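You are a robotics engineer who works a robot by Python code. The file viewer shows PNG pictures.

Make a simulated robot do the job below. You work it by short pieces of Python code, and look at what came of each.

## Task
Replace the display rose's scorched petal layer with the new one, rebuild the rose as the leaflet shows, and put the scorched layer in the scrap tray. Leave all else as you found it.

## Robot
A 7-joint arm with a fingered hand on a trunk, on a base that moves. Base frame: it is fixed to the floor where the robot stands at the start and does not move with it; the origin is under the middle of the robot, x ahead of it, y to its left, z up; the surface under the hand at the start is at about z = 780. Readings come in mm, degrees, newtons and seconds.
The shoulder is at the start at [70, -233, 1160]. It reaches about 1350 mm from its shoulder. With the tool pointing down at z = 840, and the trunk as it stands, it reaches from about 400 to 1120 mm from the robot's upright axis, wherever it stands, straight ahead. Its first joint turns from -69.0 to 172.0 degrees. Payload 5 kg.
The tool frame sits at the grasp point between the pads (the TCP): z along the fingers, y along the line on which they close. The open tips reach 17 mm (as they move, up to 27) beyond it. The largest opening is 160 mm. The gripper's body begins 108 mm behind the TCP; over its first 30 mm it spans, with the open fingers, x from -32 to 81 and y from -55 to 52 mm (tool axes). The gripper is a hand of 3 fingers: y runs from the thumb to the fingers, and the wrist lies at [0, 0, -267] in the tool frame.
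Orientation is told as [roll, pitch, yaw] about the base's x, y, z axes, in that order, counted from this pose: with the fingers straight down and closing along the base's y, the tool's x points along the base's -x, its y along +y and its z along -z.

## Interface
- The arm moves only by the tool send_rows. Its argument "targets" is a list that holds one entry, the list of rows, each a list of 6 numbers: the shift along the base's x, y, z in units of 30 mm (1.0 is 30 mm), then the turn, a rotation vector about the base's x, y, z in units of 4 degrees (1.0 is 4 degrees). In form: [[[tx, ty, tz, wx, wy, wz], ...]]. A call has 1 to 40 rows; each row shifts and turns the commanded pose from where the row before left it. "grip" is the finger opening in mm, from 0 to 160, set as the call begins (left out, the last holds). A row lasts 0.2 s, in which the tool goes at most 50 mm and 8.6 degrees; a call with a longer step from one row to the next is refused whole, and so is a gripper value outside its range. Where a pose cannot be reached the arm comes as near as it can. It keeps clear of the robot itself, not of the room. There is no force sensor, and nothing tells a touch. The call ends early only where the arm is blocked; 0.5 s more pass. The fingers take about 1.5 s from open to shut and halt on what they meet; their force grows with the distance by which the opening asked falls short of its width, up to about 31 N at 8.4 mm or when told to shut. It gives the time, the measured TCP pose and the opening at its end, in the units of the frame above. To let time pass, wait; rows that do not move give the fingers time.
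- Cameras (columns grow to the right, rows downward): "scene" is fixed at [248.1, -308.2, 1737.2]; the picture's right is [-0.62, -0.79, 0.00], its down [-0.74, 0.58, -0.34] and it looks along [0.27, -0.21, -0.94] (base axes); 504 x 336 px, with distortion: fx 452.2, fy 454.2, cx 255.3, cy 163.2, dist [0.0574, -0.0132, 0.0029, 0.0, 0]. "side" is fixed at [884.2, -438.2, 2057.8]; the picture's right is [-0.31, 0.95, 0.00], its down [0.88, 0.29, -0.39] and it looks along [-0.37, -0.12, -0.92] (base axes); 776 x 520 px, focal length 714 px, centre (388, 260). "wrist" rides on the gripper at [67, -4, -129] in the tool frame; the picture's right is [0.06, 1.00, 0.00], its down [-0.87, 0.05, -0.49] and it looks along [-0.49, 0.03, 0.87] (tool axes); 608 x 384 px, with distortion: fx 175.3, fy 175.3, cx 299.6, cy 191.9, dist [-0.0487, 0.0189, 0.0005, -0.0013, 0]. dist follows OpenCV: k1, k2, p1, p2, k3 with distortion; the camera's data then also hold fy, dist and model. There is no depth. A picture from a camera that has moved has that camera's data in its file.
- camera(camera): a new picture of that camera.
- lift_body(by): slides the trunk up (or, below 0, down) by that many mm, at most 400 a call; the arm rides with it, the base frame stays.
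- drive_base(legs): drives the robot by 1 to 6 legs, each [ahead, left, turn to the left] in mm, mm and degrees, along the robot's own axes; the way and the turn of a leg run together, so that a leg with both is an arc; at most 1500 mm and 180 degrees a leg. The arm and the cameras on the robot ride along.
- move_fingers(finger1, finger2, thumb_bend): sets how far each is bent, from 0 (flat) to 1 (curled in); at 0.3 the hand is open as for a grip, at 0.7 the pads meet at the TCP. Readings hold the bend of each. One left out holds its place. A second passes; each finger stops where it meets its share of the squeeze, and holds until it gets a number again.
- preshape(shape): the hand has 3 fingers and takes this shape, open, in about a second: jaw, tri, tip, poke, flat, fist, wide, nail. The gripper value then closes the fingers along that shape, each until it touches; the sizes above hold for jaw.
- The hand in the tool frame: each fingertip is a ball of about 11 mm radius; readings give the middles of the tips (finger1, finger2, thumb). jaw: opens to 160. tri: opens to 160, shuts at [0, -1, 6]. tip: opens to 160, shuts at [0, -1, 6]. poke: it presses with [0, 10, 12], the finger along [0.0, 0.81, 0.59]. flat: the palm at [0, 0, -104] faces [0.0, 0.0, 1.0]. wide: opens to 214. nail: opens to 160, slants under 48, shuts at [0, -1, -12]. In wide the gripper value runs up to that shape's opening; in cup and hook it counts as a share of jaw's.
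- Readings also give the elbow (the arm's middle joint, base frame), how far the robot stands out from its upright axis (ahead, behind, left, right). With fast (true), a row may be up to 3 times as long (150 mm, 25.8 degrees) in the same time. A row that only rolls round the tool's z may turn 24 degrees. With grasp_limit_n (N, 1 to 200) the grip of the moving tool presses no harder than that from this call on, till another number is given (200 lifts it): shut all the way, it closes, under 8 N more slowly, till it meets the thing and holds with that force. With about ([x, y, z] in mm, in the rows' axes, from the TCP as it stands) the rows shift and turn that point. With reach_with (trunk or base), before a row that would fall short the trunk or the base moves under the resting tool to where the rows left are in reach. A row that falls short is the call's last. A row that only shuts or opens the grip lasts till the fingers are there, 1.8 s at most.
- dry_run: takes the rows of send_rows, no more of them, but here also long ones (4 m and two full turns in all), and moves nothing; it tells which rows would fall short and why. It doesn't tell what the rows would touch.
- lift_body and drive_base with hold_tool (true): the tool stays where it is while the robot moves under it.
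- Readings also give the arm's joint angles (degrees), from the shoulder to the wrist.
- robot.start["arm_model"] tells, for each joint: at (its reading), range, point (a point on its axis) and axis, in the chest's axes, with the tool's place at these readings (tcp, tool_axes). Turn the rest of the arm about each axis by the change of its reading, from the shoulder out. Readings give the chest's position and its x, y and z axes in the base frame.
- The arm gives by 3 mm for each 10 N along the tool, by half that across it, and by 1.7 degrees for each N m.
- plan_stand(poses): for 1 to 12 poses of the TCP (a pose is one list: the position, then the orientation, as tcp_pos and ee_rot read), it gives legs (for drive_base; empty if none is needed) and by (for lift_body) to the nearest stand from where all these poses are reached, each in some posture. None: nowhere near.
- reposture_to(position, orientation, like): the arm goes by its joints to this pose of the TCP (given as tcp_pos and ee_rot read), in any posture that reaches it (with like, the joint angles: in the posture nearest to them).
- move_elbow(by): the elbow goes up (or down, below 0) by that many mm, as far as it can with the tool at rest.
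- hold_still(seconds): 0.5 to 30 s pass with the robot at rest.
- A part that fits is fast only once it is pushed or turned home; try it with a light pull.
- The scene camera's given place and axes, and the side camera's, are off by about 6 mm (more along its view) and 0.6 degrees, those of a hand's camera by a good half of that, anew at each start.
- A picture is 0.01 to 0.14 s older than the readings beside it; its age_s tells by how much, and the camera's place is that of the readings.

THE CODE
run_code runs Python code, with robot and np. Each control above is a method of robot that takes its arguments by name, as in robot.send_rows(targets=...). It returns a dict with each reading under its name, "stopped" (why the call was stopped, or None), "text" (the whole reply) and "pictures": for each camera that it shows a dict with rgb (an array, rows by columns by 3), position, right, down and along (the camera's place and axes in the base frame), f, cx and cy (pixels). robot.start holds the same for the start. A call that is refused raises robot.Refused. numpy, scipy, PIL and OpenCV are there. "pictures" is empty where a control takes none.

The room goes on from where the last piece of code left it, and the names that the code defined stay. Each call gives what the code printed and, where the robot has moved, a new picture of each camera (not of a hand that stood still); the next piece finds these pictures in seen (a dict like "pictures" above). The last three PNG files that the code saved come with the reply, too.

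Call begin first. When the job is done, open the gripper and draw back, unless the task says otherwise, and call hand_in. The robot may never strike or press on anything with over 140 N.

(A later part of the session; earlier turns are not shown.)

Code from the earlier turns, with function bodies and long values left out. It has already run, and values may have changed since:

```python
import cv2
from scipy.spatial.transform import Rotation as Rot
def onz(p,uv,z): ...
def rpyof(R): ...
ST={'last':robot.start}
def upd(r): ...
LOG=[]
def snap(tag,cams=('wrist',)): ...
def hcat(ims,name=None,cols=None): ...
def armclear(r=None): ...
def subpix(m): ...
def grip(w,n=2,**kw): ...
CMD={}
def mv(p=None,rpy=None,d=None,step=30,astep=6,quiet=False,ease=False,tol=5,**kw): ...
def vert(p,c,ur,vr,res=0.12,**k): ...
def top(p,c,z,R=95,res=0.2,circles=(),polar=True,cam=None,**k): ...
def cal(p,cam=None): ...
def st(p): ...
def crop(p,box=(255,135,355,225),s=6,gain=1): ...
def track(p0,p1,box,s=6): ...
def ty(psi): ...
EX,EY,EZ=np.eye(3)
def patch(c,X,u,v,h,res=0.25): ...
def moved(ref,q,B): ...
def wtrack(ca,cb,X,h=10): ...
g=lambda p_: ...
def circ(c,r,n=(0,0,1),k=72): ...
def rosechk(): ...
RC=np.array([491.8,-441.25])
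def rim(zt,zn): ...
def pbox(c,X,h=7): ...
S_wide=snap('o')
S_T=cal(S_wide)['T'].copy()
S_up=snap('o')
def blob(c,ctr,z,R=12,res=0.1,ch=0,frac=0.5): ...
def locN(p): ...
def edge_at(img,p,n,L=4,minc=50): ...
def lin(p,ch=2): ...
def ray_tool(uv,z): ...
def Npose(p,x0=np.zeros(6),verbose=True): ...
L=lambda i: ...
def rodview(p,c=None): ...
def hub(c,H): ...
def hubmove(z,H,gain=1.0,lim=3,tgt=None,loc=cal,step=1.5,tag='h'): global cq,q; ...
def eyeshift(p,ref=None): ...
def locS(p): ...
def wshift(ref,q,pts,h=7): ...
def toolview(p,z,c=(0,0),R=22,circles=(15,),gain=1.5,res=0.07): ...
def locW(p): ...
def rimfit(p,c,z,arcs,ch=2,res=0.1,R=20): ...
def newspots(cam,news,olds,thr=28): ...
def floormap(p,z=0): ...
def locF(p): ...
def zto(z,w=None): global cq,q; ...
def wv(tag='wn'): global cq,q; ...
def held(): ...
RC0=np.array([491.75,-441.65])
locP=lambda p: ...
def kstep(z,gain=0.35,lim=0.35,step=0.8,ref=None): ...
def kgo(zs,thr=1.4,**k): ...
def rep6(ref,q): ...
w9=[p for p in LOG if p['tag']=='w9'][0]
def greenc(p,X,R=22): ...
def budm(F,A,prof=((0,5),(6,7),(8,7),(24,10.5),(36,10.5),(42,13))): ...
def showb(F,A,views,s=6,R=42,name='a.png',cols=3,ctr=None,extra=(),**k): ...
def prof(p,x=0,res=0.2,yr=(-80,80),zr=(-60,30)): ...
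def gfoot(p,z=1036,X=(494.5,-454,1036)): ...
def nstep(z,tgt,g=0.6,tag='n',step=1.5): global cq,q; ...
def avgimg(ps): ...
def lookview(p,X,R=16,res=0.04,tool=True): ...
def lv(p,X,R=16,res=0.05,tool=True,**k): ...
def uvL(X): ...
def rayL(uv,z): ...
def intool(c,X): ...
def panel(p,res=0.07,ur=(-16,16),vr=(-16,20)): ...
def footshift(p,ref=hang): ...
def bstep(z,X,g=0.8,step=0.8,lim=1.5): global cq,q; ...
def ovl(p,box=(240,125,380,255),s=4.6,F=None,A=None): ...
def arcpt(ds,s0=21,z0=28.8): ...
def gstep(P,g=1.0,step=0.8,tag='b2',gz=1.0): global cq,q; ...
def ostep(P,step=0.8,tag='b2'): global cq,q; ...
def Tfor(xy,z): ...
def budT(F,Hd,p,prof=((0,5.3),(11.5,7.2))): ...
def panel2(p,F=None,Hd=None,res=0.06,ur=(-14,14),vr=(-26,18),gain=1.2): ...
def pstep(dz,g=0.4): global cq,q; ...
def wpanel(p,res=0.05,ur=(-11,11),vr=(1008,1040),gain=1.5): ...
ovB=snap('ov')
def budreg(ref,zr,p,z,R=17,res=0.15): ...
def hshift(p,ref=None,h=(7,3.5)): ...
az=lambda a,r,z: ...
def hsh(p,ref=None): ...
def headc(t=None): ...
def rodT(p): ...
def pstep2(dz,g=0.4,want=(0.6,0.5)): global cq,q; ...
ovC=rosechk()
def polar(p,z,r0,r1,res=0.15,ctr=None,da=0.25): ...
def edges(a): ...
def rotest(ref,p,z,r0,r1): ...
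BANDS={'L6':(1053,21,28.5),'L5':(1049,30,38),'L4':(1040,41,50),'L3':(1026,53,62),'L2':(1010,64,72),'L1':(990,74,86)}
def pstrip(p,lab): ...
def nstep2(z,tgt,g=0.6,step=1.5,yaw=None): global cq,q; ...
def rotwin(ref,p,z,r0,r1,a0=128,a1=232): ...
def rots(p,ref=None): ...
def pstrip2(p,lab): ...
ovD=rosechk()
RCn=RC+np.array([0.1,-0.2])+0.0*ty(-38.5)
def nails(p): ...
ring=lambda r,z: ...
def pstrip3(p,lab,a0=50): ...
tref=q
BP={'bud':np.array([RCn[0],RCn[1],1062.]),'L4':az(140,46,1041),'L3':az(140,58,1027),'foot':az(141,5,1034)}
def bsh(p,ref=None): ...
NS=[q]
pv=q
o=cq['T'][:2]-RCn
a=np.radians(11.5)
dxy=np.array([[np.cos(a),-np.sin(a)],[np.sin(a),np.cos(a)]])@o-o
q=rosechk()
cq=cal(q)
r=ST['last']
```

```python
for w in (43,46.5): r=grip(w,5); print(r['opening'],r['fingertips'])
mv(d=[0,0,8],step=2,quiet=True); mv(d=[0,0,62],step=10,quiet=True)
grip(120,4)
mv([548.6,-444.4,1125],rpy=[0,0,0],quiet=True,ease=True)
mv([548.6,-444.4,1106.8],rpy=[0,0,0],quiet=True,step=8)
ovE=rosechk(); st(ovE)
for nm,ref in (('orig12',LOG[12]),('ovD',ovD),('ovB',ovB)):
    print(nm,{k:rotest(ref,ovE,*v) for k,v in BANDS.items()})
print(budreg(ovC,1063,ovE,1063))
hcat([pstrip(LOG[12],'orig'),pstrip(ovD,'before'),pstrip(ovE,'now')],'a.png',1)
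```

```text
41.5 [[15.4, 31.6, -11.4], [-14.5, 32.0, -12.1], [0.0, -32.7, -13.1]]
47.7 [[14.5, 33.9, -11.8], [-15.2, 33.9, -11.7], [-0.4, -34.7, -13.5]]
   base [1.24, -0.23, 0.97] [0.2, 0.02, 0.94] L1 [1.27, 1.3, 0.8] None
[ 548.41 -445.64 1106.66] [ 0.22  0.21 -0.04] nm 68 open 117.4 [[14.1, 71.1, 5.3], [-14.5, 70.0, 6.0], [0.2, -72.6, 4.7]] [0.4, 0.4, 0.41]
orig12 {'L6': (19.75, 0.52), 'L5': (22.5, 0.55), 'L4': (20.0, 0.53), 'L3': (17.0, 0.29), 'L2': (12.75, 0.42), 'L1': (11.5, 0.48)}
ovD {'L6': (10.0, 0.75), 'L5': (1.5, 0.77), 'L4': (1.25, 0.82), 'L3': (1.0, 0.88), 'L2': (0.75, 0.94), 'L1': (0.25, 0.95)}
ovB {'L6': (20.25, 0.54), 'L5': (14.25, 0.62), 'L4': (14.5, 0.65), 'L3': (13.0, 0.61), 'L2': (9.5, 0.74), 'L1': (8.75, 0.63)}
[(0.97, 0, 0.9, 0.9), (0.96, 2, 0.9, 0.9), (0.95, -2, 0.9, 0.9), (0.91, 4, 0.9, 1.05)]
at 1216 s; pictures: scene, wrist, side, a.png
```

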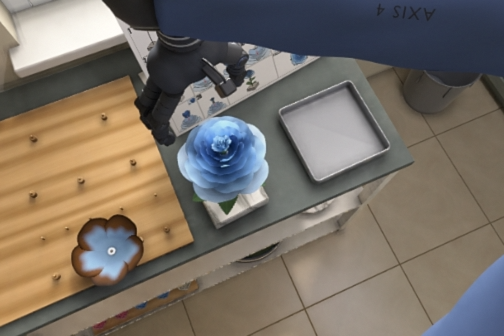

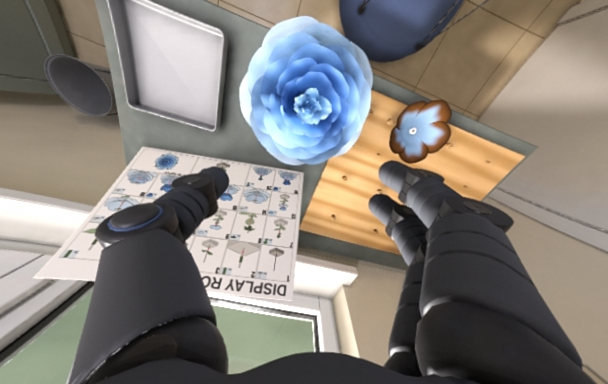

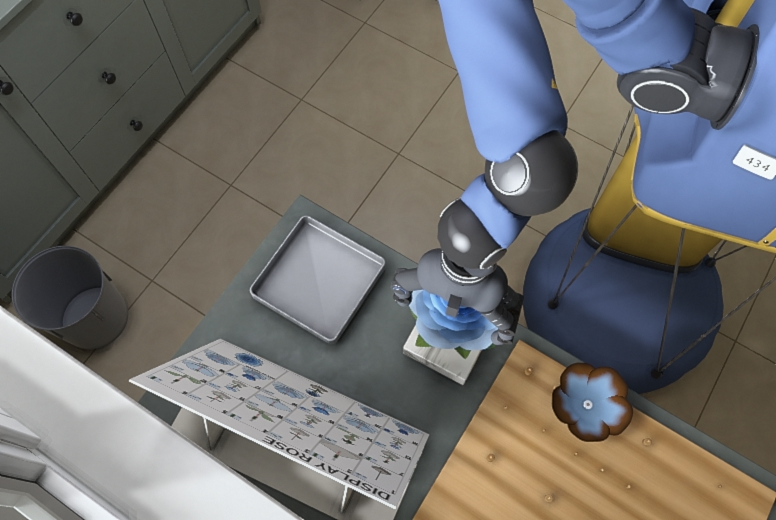

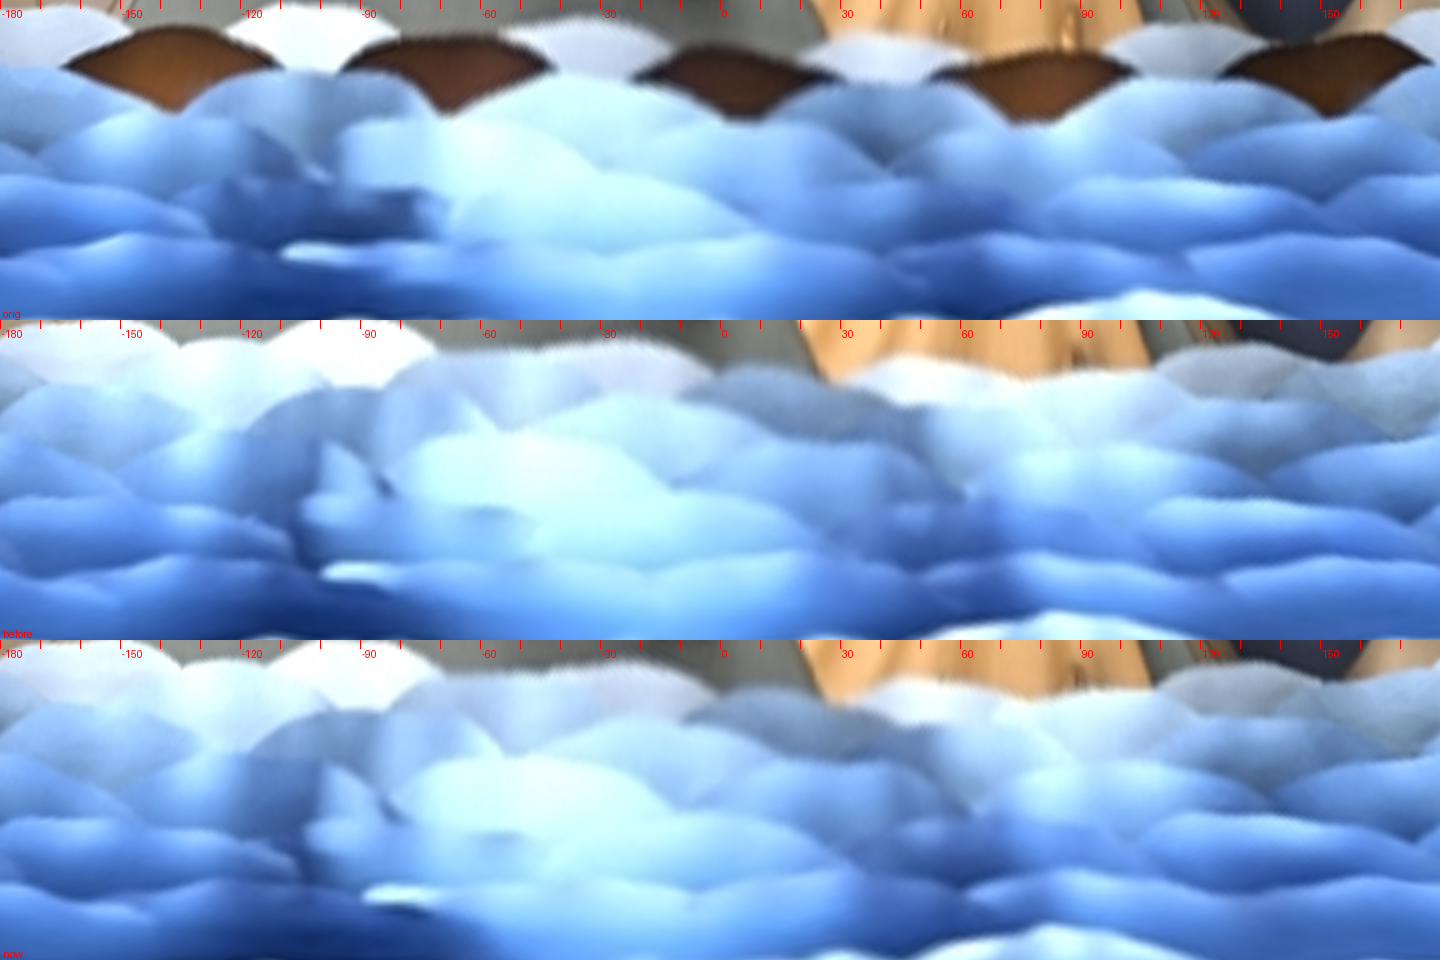

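```python
upd(robot.preshape(shape='jaw')); grip(160,4)
def rotp(p,a):
    a=np.radians(a); o=np.array(p[:2])-RC; return np.r_[RC+np.array([[np.cos(a),-np.sin(a)],[np.sin(a),np.cos(a)]])@o,p[2]]
mv(d=[0,0,25],quiet=True)
mv(rotp([490,-500,1135],-21),rpy=[0,-28,67],quiet=True,ease=True)
mv(rotp([490,-572,1080],-21),rpy=[0,-35,67],quiet=True,ease=True)
mv(rotp([490,-558,1000],-21),rpy=[0,-45,67],quiet=True,ease=True)
s11=snap('s11'); st(s11)
a,_=vert(w9,RC0,(-50,50),(1010,1085),res=0.143); b,_=vert(s11,RC0,(-50,50),(1010,1085),res=0.143)
a2,_=vert(w9,RC0,(-100,100),(790,1085),res=0.4); b2_,_=vert(s11,RC0,(-100,100),(790,1085),res=0.4)
hcat([a,b],'a.png',2); hcat([a2,b2_],'b.png',2)
```

```text
[ 447.76 -549.74 1001.39] [  0.21 -45.02  66.84] nm 42 open 158.6 [[15.1, 89.2, 6.6], [-14.4, 89.8, 6.3], [-0.2, -92.5, 5.0]] [0.3, 0.3, 0.31]
at 1226 s; pictures: scene, wrist, side, a.png, b.png
```

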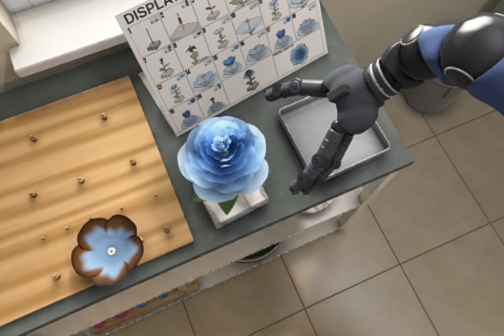

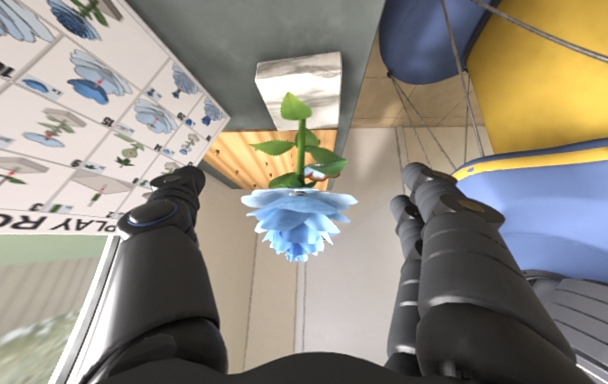

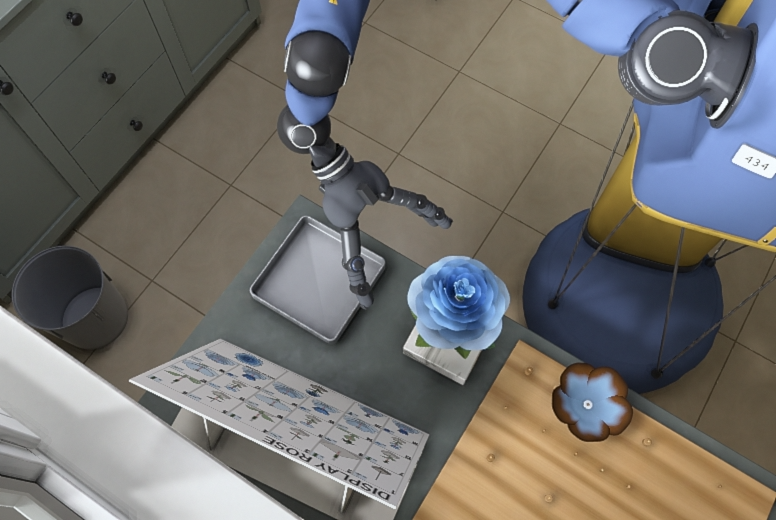

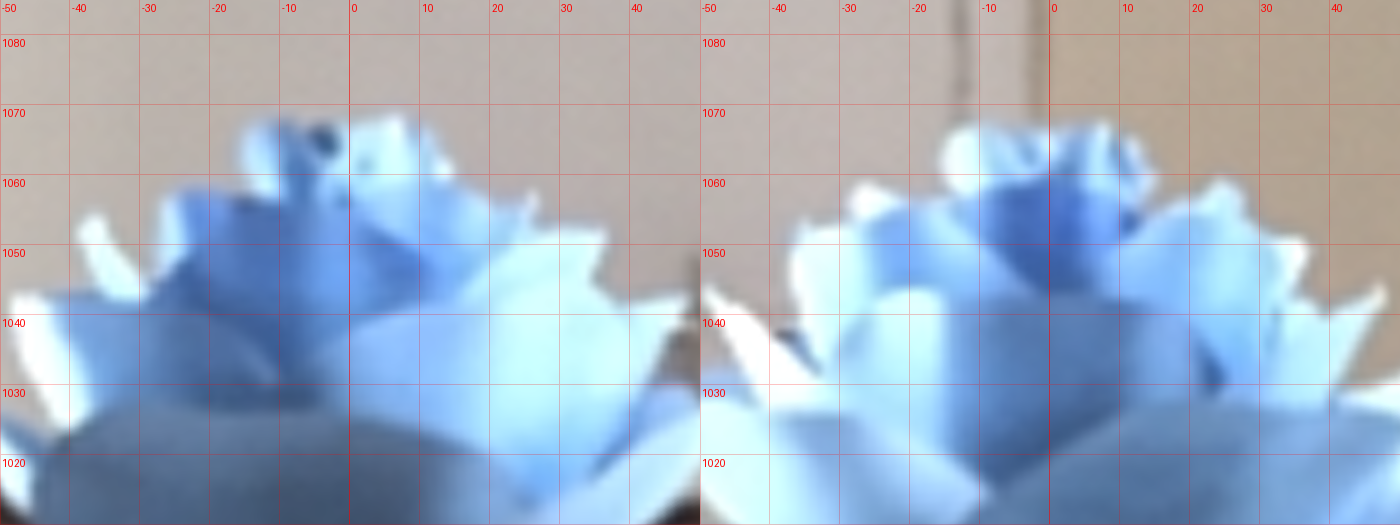

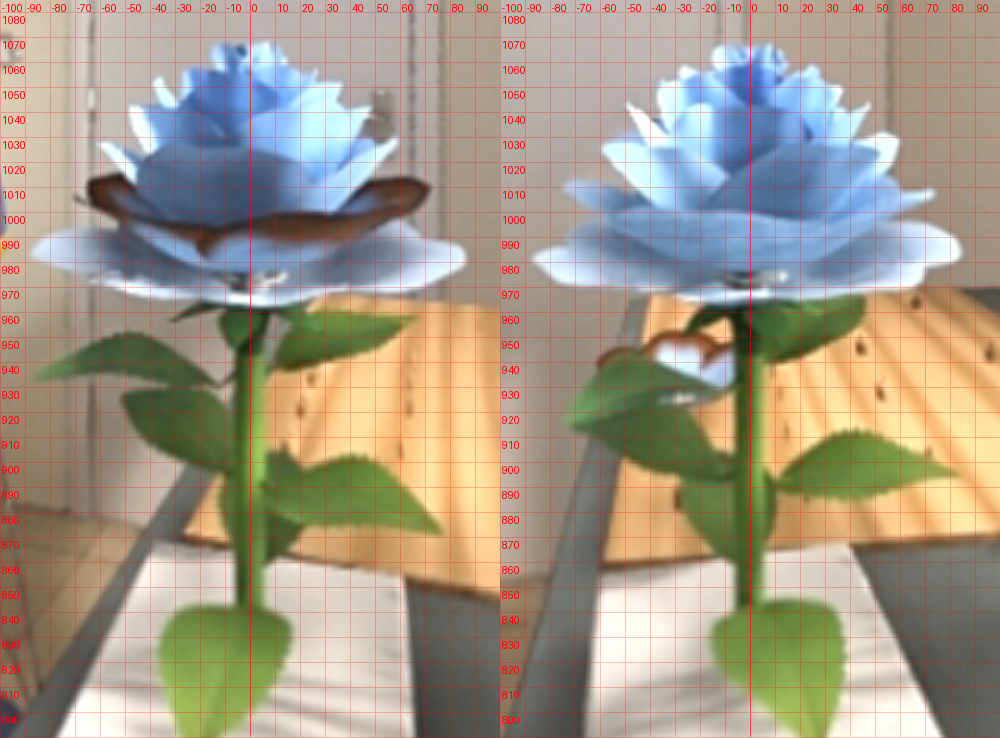

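```python
mv(rotp([490,-572,1080],-21),rpy=[0,-35,67],quiet=True,ease=True)
mv([470,-500,1160],rpy=[0,-10,50],quiet=True,ease=True)
print(S_T,S_up['tcp'],S_up['rot'],S_wide['tcp'],S_wide['rot'],S_wide['tips'])
mv([539,-180,1160],rpy=[0,0,30],ease=True)
mv([539,-180,S_up['tcp'][2] if S_up['tcp'][2]>880 else 900],ease=True); print(armclear())
q=snap('S'); cq=locP(q); print(cq['T'],cq['nm'])
def topc(c,ctr,z,R=95,res=0.28,circles=()):
    c=dict(c); c['cald']=True; return top(c,ctr,z,R=R,res=res,circles=circles)
hcat([topc(locP(S_up),(535.9,-175.0),828,circles=(70,)),topc(cq,(535.9,-175.0),828,circles=(70,))],'a.png')
```

```text
[ 539.14 -179.82  832.34] [ 538.  -179.7  846.8] [ 0.  -0.2 30.1] [ 538.9 -179.6  832. ] [ 0.  -0.2 30.1] [[15.1, 90.9, 6.3], [-14.8, 90.5, 6.1], [0.4, -92.1, 4.5]]
t 1234.9 cmd [ 539. -180. 1160.] err [-0.3 -1.   0.5] [ 0.29 -0.3  -0.1 ] open 158.6 J [-24.2, 143.6, 56.0, 126.6, -67.7, 45.7, 53.6]
t 1238.4 cmd [ 539. -180.  900.] err [-0.4 -1.8  1.9] [ 0.22  0.01 -0.1 ] open 158.6 J [-48.0, 142.8, 52.5, 136.4, -60.3, 15.6, 62.5]
207
[ 538.43 -181.51  901.64] 0
at 1238 s; pictures: scene, wrist, side, a.png
```

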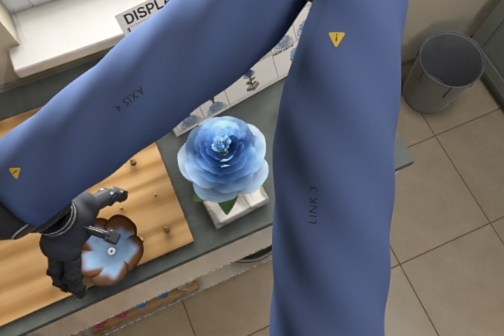

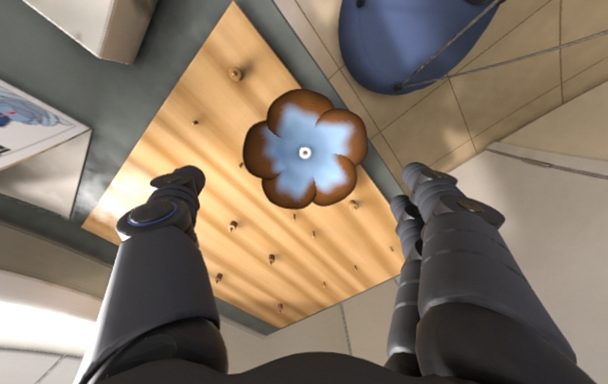

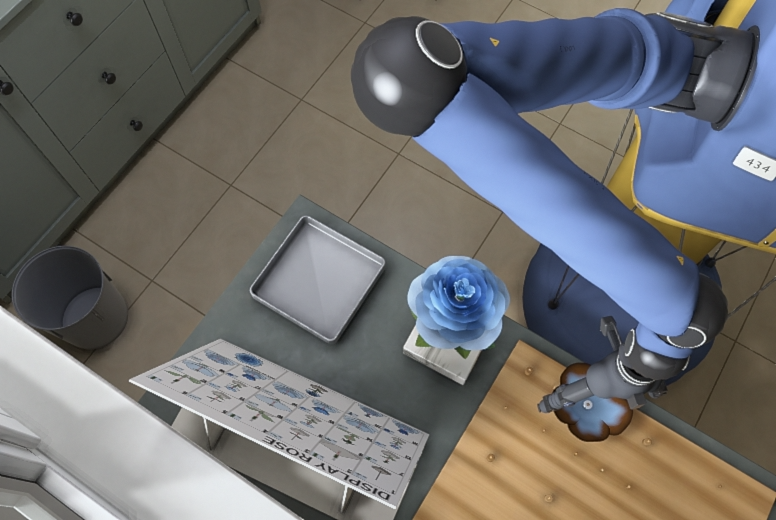

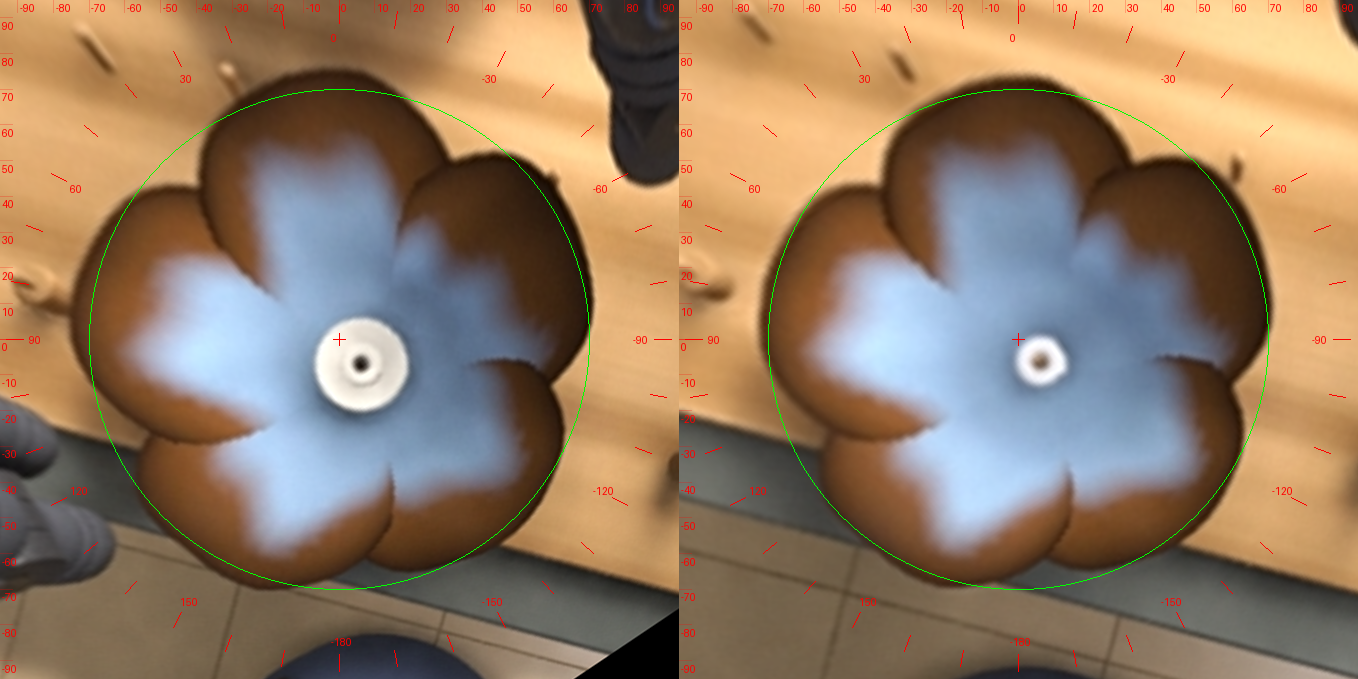

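```python
SC=np.array([535.9,-175.0]); PS=SC-6*ty(26)
mv([PS[0],PS[1],860],rpy=[0,0,26],step=10,quiet=True)
def Sloc(p):
    c=cal(p); b,r,rms=blob(c,SC,802,R=13); return c['T'][:2]+(SC-b),c['T'][2],r,rms
for z in (845,833,833):
    q=snap('S'); t,zz,r_,rms=Sloc(q); e=PS-t; print(t.round(1),zz.round(1),round(r_,1),round(rms,2))
    mv(d=[e[0],e[1],z-zz],step=4,quiet=True)
q=snap('S'); print(Sloc(q),armclear()); NS=[q]
for w in (146,140,135,131):
    r=grip(w,4,grasp_limit_n=7); q=snap('S'); print(w,r['opening'],r['fingertips']); 
NS.append(q)
hcat([crop(p,(150,70,470,290),2.1) for p in NS],'a.png')
```

```text
[ 537.8 -181.4] 861.1 7.6 0.09
[ 538.8 -180.8] 846.3 7.7 0.25
[ 538.4 -180.9] 831.0 7.7 0.13
(array([ 538.47, -179.47]), np.float64(833.9427065380196), np.float64(7.751682871494515), np.float64(0.16147133511536993)) 164
146 144.0 [[14.8, 83.6, 6.1], [-15.0, 83.6, 6.0], [0.1, -85.0, 5.3]]
140 138.4 [[14.7, 79.9, 6.3], [-15.0, 80.0, 7.2], [0.0, -81.7, 4.4]]
135 133.4 [[14.7, 78.2, 6.3], [-14.7, 78.6, 6.9], [-0.4, -80.7, 4.1]]
131 130.4 [[14.8, 75.8, 6.1], [-14.9, 76.1, 6.1], [-0.4, -78.3, 4.4]]
at 1248 s; pictures: scene, wrist, side, a.png
```

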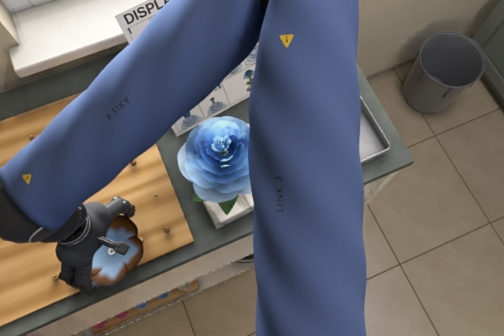

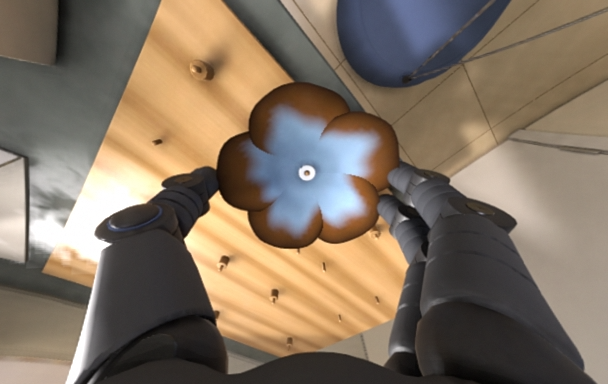

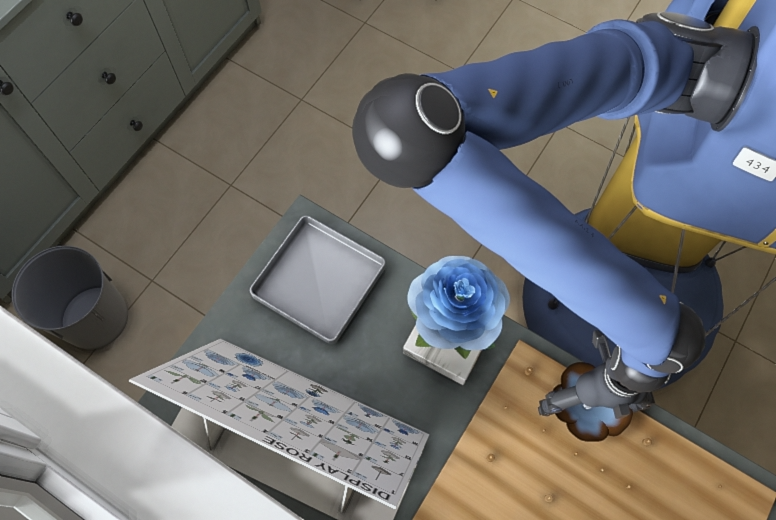

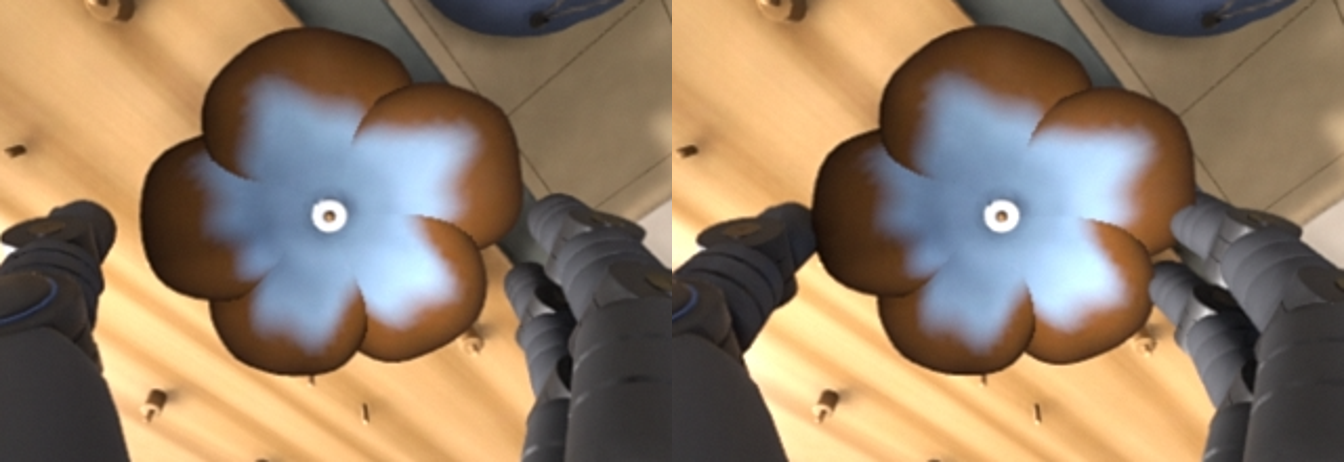

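```python
r=grip(0,8,grasp_limit_n=7); print(r['opening'],r['fingertips']); sg=snap('S'); NS=[sg]
for dz in (4,8,25):
    mv(d=[0,0,dz],step=2.5 if dz<10 else 8,quiet=True); q=snap('S'); NS.append(q); r=ST['last']; print(r['opening'],r['fingertips'],r['tcp_pos'],track(sg,q,(292,158,322,188),6))
upd(robot.hold_still(seconds=3)); q=snap('S'); print(ST['last']['opening'],track(sg,q,(292,158,322,188),6))
hcat([crop(p,(150,70,470,290),2.1) for p in (sg,q)],'a.png')
# tray corners from the fixed cameras
pp=snap('d',('scene','side')); crop(pp['side'],(235,200,400,355),5).save('b.png')
```

```text
121.9 [[15.4, 71.6, 5.4], [-15.2, 70.2, 6.2], [0.4, -73.5, 5.5]]
122.2 [[15.4, 71.6, 5.4], [-15.2, 70.2, 6.2], [0.2, -73.5, 6.4]] [538.8, -178.2, 837.4] [-0.17 -0.3   0.97]
122.1 [[15.1, 71.1, 6.1], [-15.2, 70.2, 6.2], [0.2, -73.5, 6.4]] [538.8, -178.7, 846.4] [-0.38 -0.72  0.98]
122.1 [[15.1, 71.1, 6.1], [-15.2, 70.2, 6.2], [0.2, -73.5, 6.4]] [539.7, -180.5, 870.7] [-0.51 -0.76  0.97]
122.1 [-0.5  -0.76  0.97]
at 1256 s; pictures: scene, wrist, side, a.png, b.png
```

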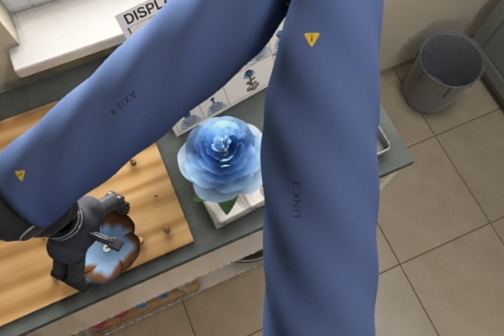

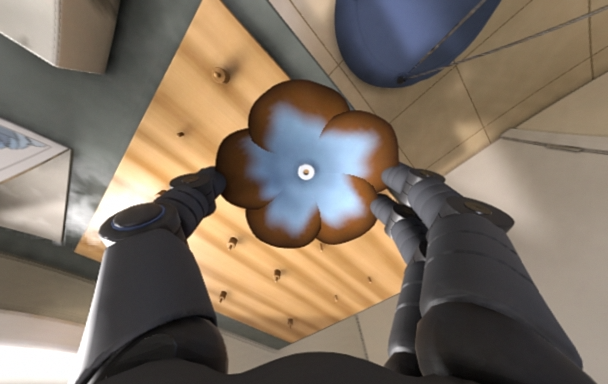

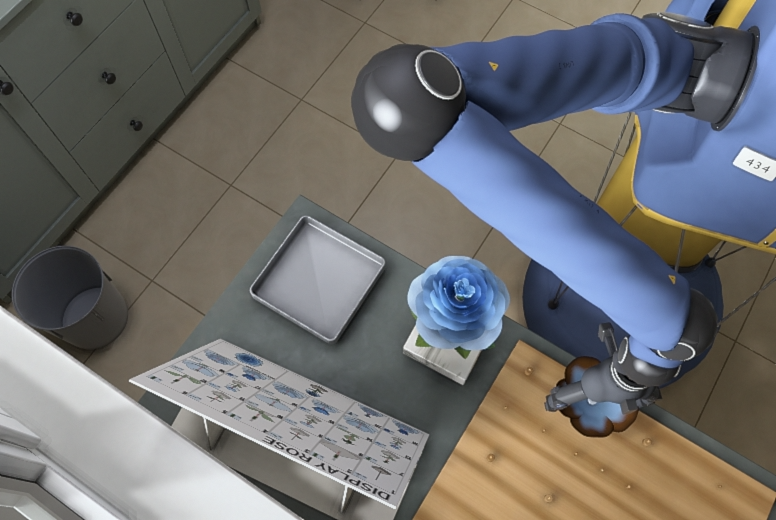

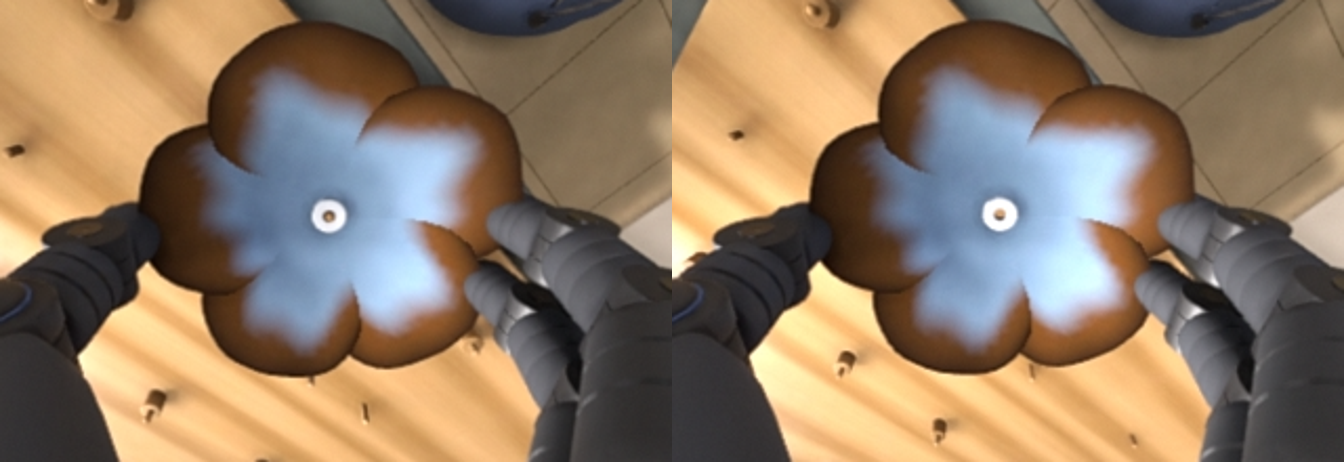

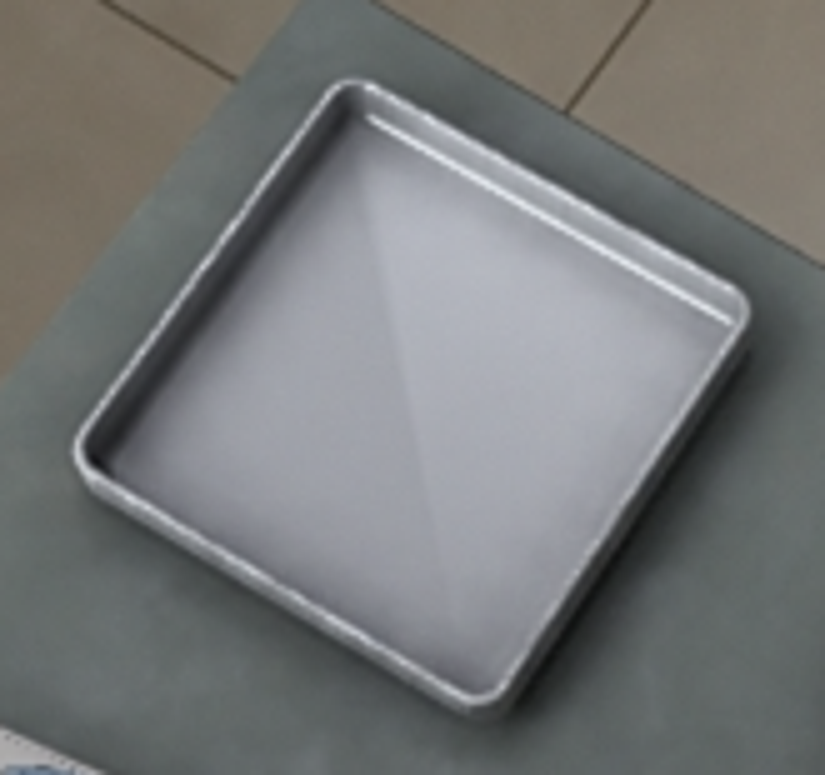

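```python
cs=cal(pp['side']); cor=[onz(cs,(235+u/5-0.5,200+v/5-0.5),812) for u,v in ((345,70),(757,303),(490,715),(68,458))]; print(np.round(cor,0)); TC=np.mean(cor,0)[:2]; print(TC)
mv([539,-180,1170],ease=True,quiet=True); print(ST['last']['opening'])
assert ST['last']['opening']>119
PT=TC-5*ty(33)
mv([PT[0],PT[1],1170],rpy=[0,0,33],ease=True); assert ST['last']['opening']>119
mv([PT[0],PT[1],880],ease=True); print(armclear())
q=snap('S'); st(q); print(track(sg,q,(292,158,322,188),6))
top(q,TC,812,R=140,res=0.3,circles=(75,)).save('a.png')
```

```text
[[ 342. -778.  812.]
 [ 386. -596.  812.]
 [ 569. -638.  812.]
 [ 524. -820.  812.]]
[ 455.16 -708.13]
122.0
t 1266.9 cmd [ 457.88 -712.33 1170.  ] err [-0.98 -0.67  1.9 ] [0.17 0.11 0.3 ] open 121.9 J [12.0, 137.1, -14.9, 107.1, -75.3, 43.8, -21.8]
t 1270.5 cmd [ 457.88 -712.33  880.  ] err [-0.28 -1.07  0.2 ] [0.22 0.03 0.  ] open 121.9 J [10.2, 117.9, -26.9, 117.3, -63.8, 17.4, -11.0]
232
[ 457.67 -712.54  880.34] [ 0.19 -0.05 33.09] nm 20 open 121.9 [[15.1, 71.1, 6.1], [-14.8, 69.1, 7.1], [0.2, -73.5, 6.4]] [0.4, 0.41, 0.39]
[-0.97 -1.11  0.82]
at 1271 s; pictures: scene, wrist, side, a.png
```

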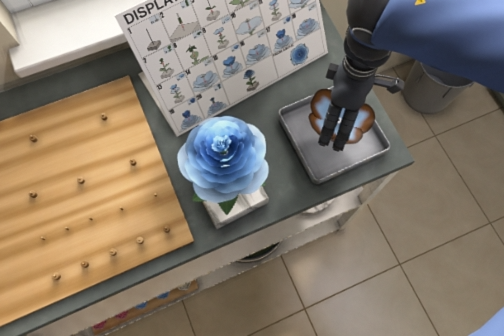

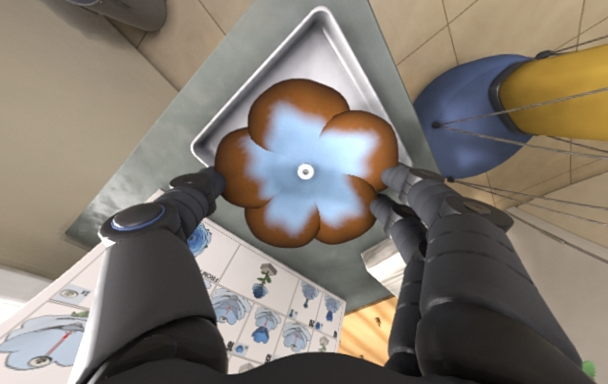

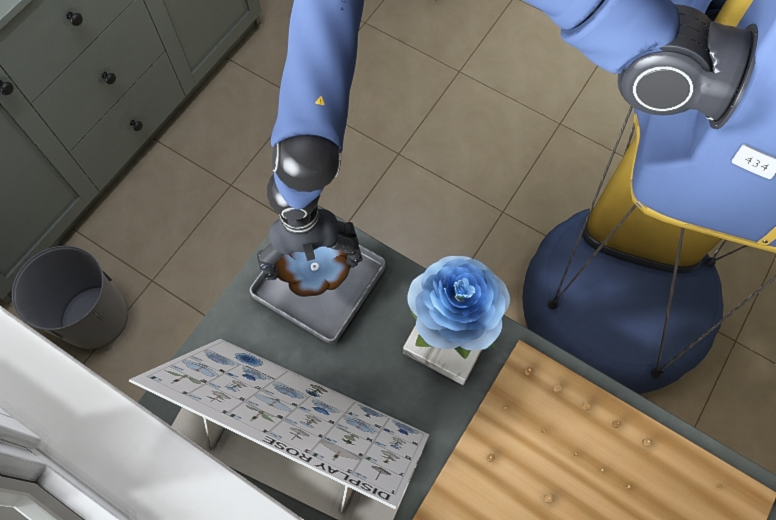

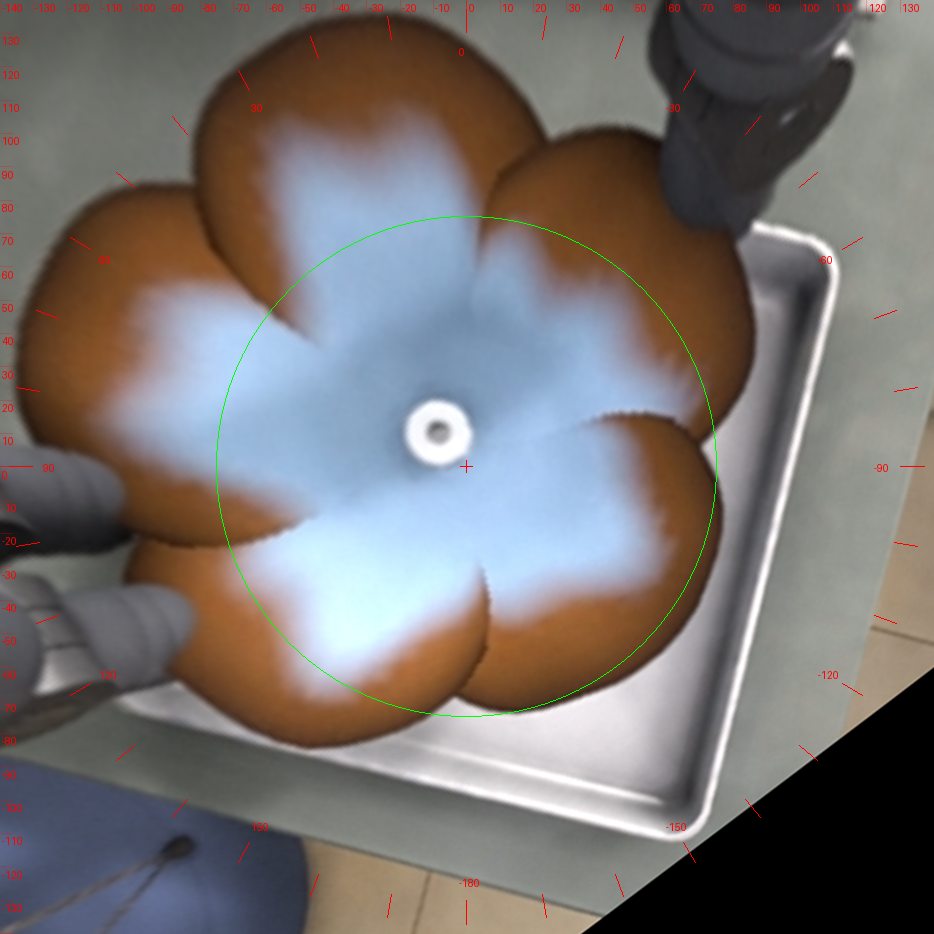

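```python
mv([PT[0]-1,PT[1]-0.5,826],step=8,quiet=True); q=snap('S'); cq=cal(q); s0=q; print(cq['T'].round(1),cq['nm'],ST['last']['opening'],armclear())
for i in range(7):
    mv(d=[0,0,-1.6],step=1,quiet=True); q=snap('S'); cq=cal(q); t=track(s0,q,(294,160,318,184),5); r=ST['last']
    print(cq['T'].round(1),(CMD['p']-cq['T']).round(1),r['opening'],r['fingertips'],t)
    if t is None or abs(t[1])>0.45 or CMD['p'][2]-cq['T'][2]<-2: break
pp=snap('d',('scene','side')); hcat([crop(pp['side'],(235,200,400,355),4.2),crop(pp['scene'],(270,70,400,192),5.3)],'a.png')
```

```text
[ 457.1 -713.7  824.9] 5 121.9 214
[ 457.2 -714.7  824.6] [-0.4  1.8 -0.2] 121.9 [[15.1, 71.1, 6.1], [-14.8, 69.1, 7.1], [0.2, -73.5, 6.4]] [ 0. -0.  1.]
[ 456.9 -714.5  822.5] [-0.   1.7  0.3] 121.9 [[15.1, 71.1, 6.1], [-14.8, 69.1, 7.1], [0.2, -73.5, 6.4]] [-0.   -0.01  1.  ]
[ 457.7 -713.3  821.9] [-0.8  0.5 -0.7] 121.9 [[15.1, 71.1, 6.1], [-14.8, 69.1, 7.1], [0.2, -73.5, 6.4]] [ 0.   -0.02  1.  ]
[ 458.  -714.6  821.1] [-1.1  1.7 -1.5] 121.9 [[15.1, 71.1, 6.1], [-14.8, 69.1, 7.1], [0.2, -73.5, 6.4]] [ 0.   -0.01  1.  ]
[ 457.6 -715.   818. ] [-0.7  2.2 -0. ] 121.9 [[15.1, 71.1, 6.1], [-14.8, 69.1, 7.1], [0.2, -73.5, 6.4]] [-0.   -0.02  1.  ]
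[ 458.  -713.8  817.4] [-1.1  0.9 -1. ] 121.7 [[15.1, 71.1, 6.1], [-14.8, 69.1, 7.1], [-0.1, -73.0, 6.3]] [0.03 0.08 0.99]
[ 457.1 -713.3  817.4] [-0.2  0.5 -2.6] 121.7 [[15.1, 71.1, 6.1], [-14.8, 69.1, 7.1], [-0.1, -73.0, 6.3]] [0.03 0.26 0.99]
at 1277 s; pictures: scene, wrist, side, a.png
```

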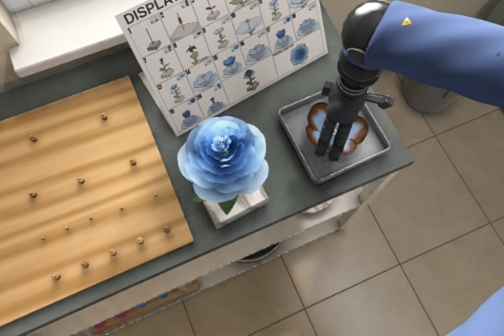

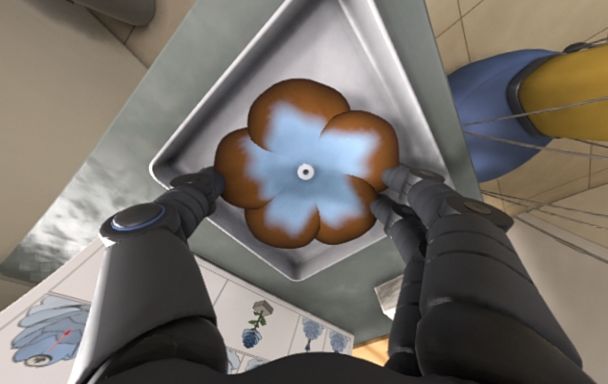

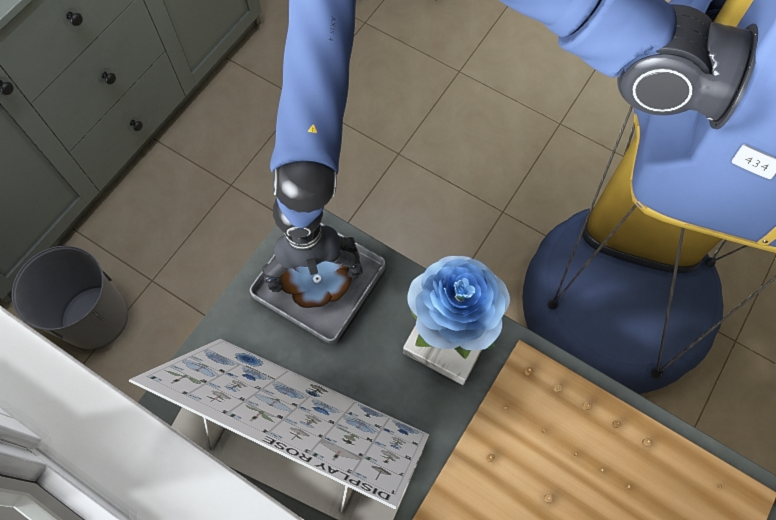

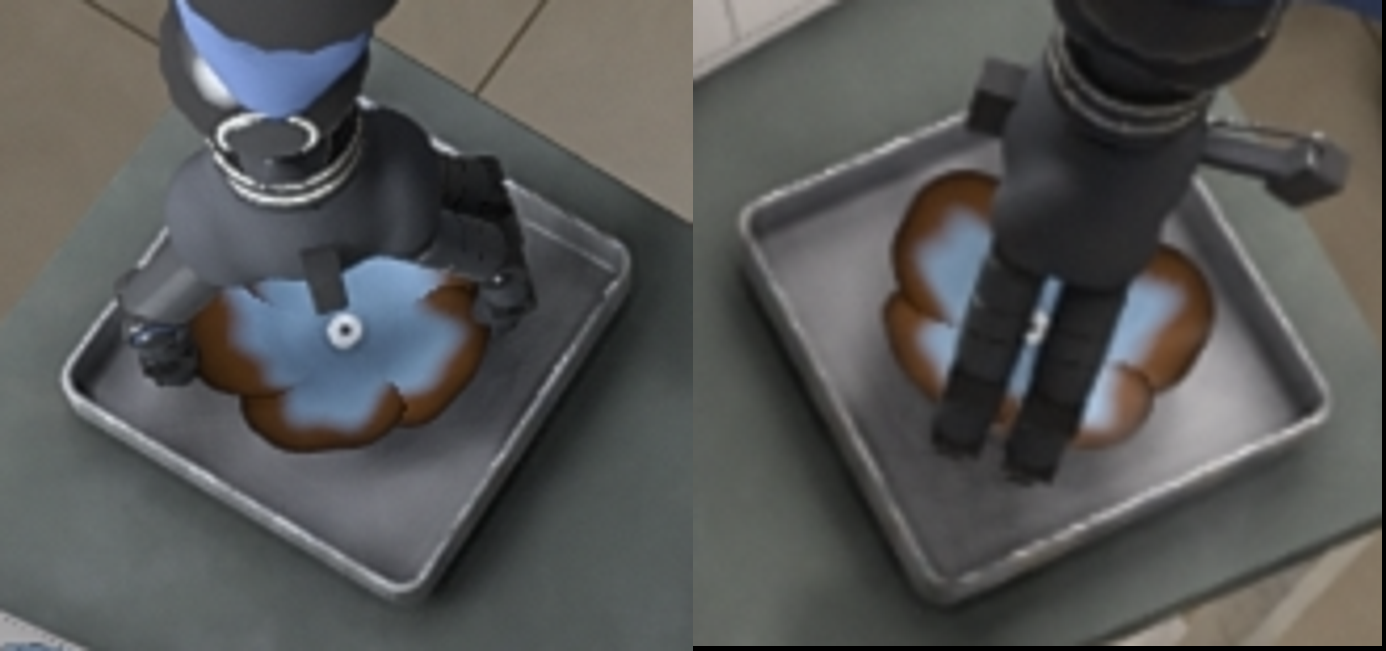

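```python
mv(d=[0,0,2],step=1,quiet=True)
for w in (126,131,137,143): r=grip(w,4); print(r['opening'])
mv(d=[0,0,30],step=5,quiet=True); grip(160,3)
mv(d=[0,0,110],ease=True,quiet=True)
q=snap('S'); st(q)
pp=snap('d',('scene','side'))
top(q,TC,812,R=140,res=0.3,circles=(75,)).save('a.png')
```

```text
122.9
130.7
136.3
141.7
[ 457.78 -713.1   957.94] [ 0.1  -0.07 33.07] nm 50 open 159.8 [[15.9, 89.6, 5.5], [-15.2, 89.3, 6.8], [0.0, -92.0, 4.8]] [0.3, 0.3, 0.3]
at 1288 s; pictures: scene, wrist, side, a.png
```

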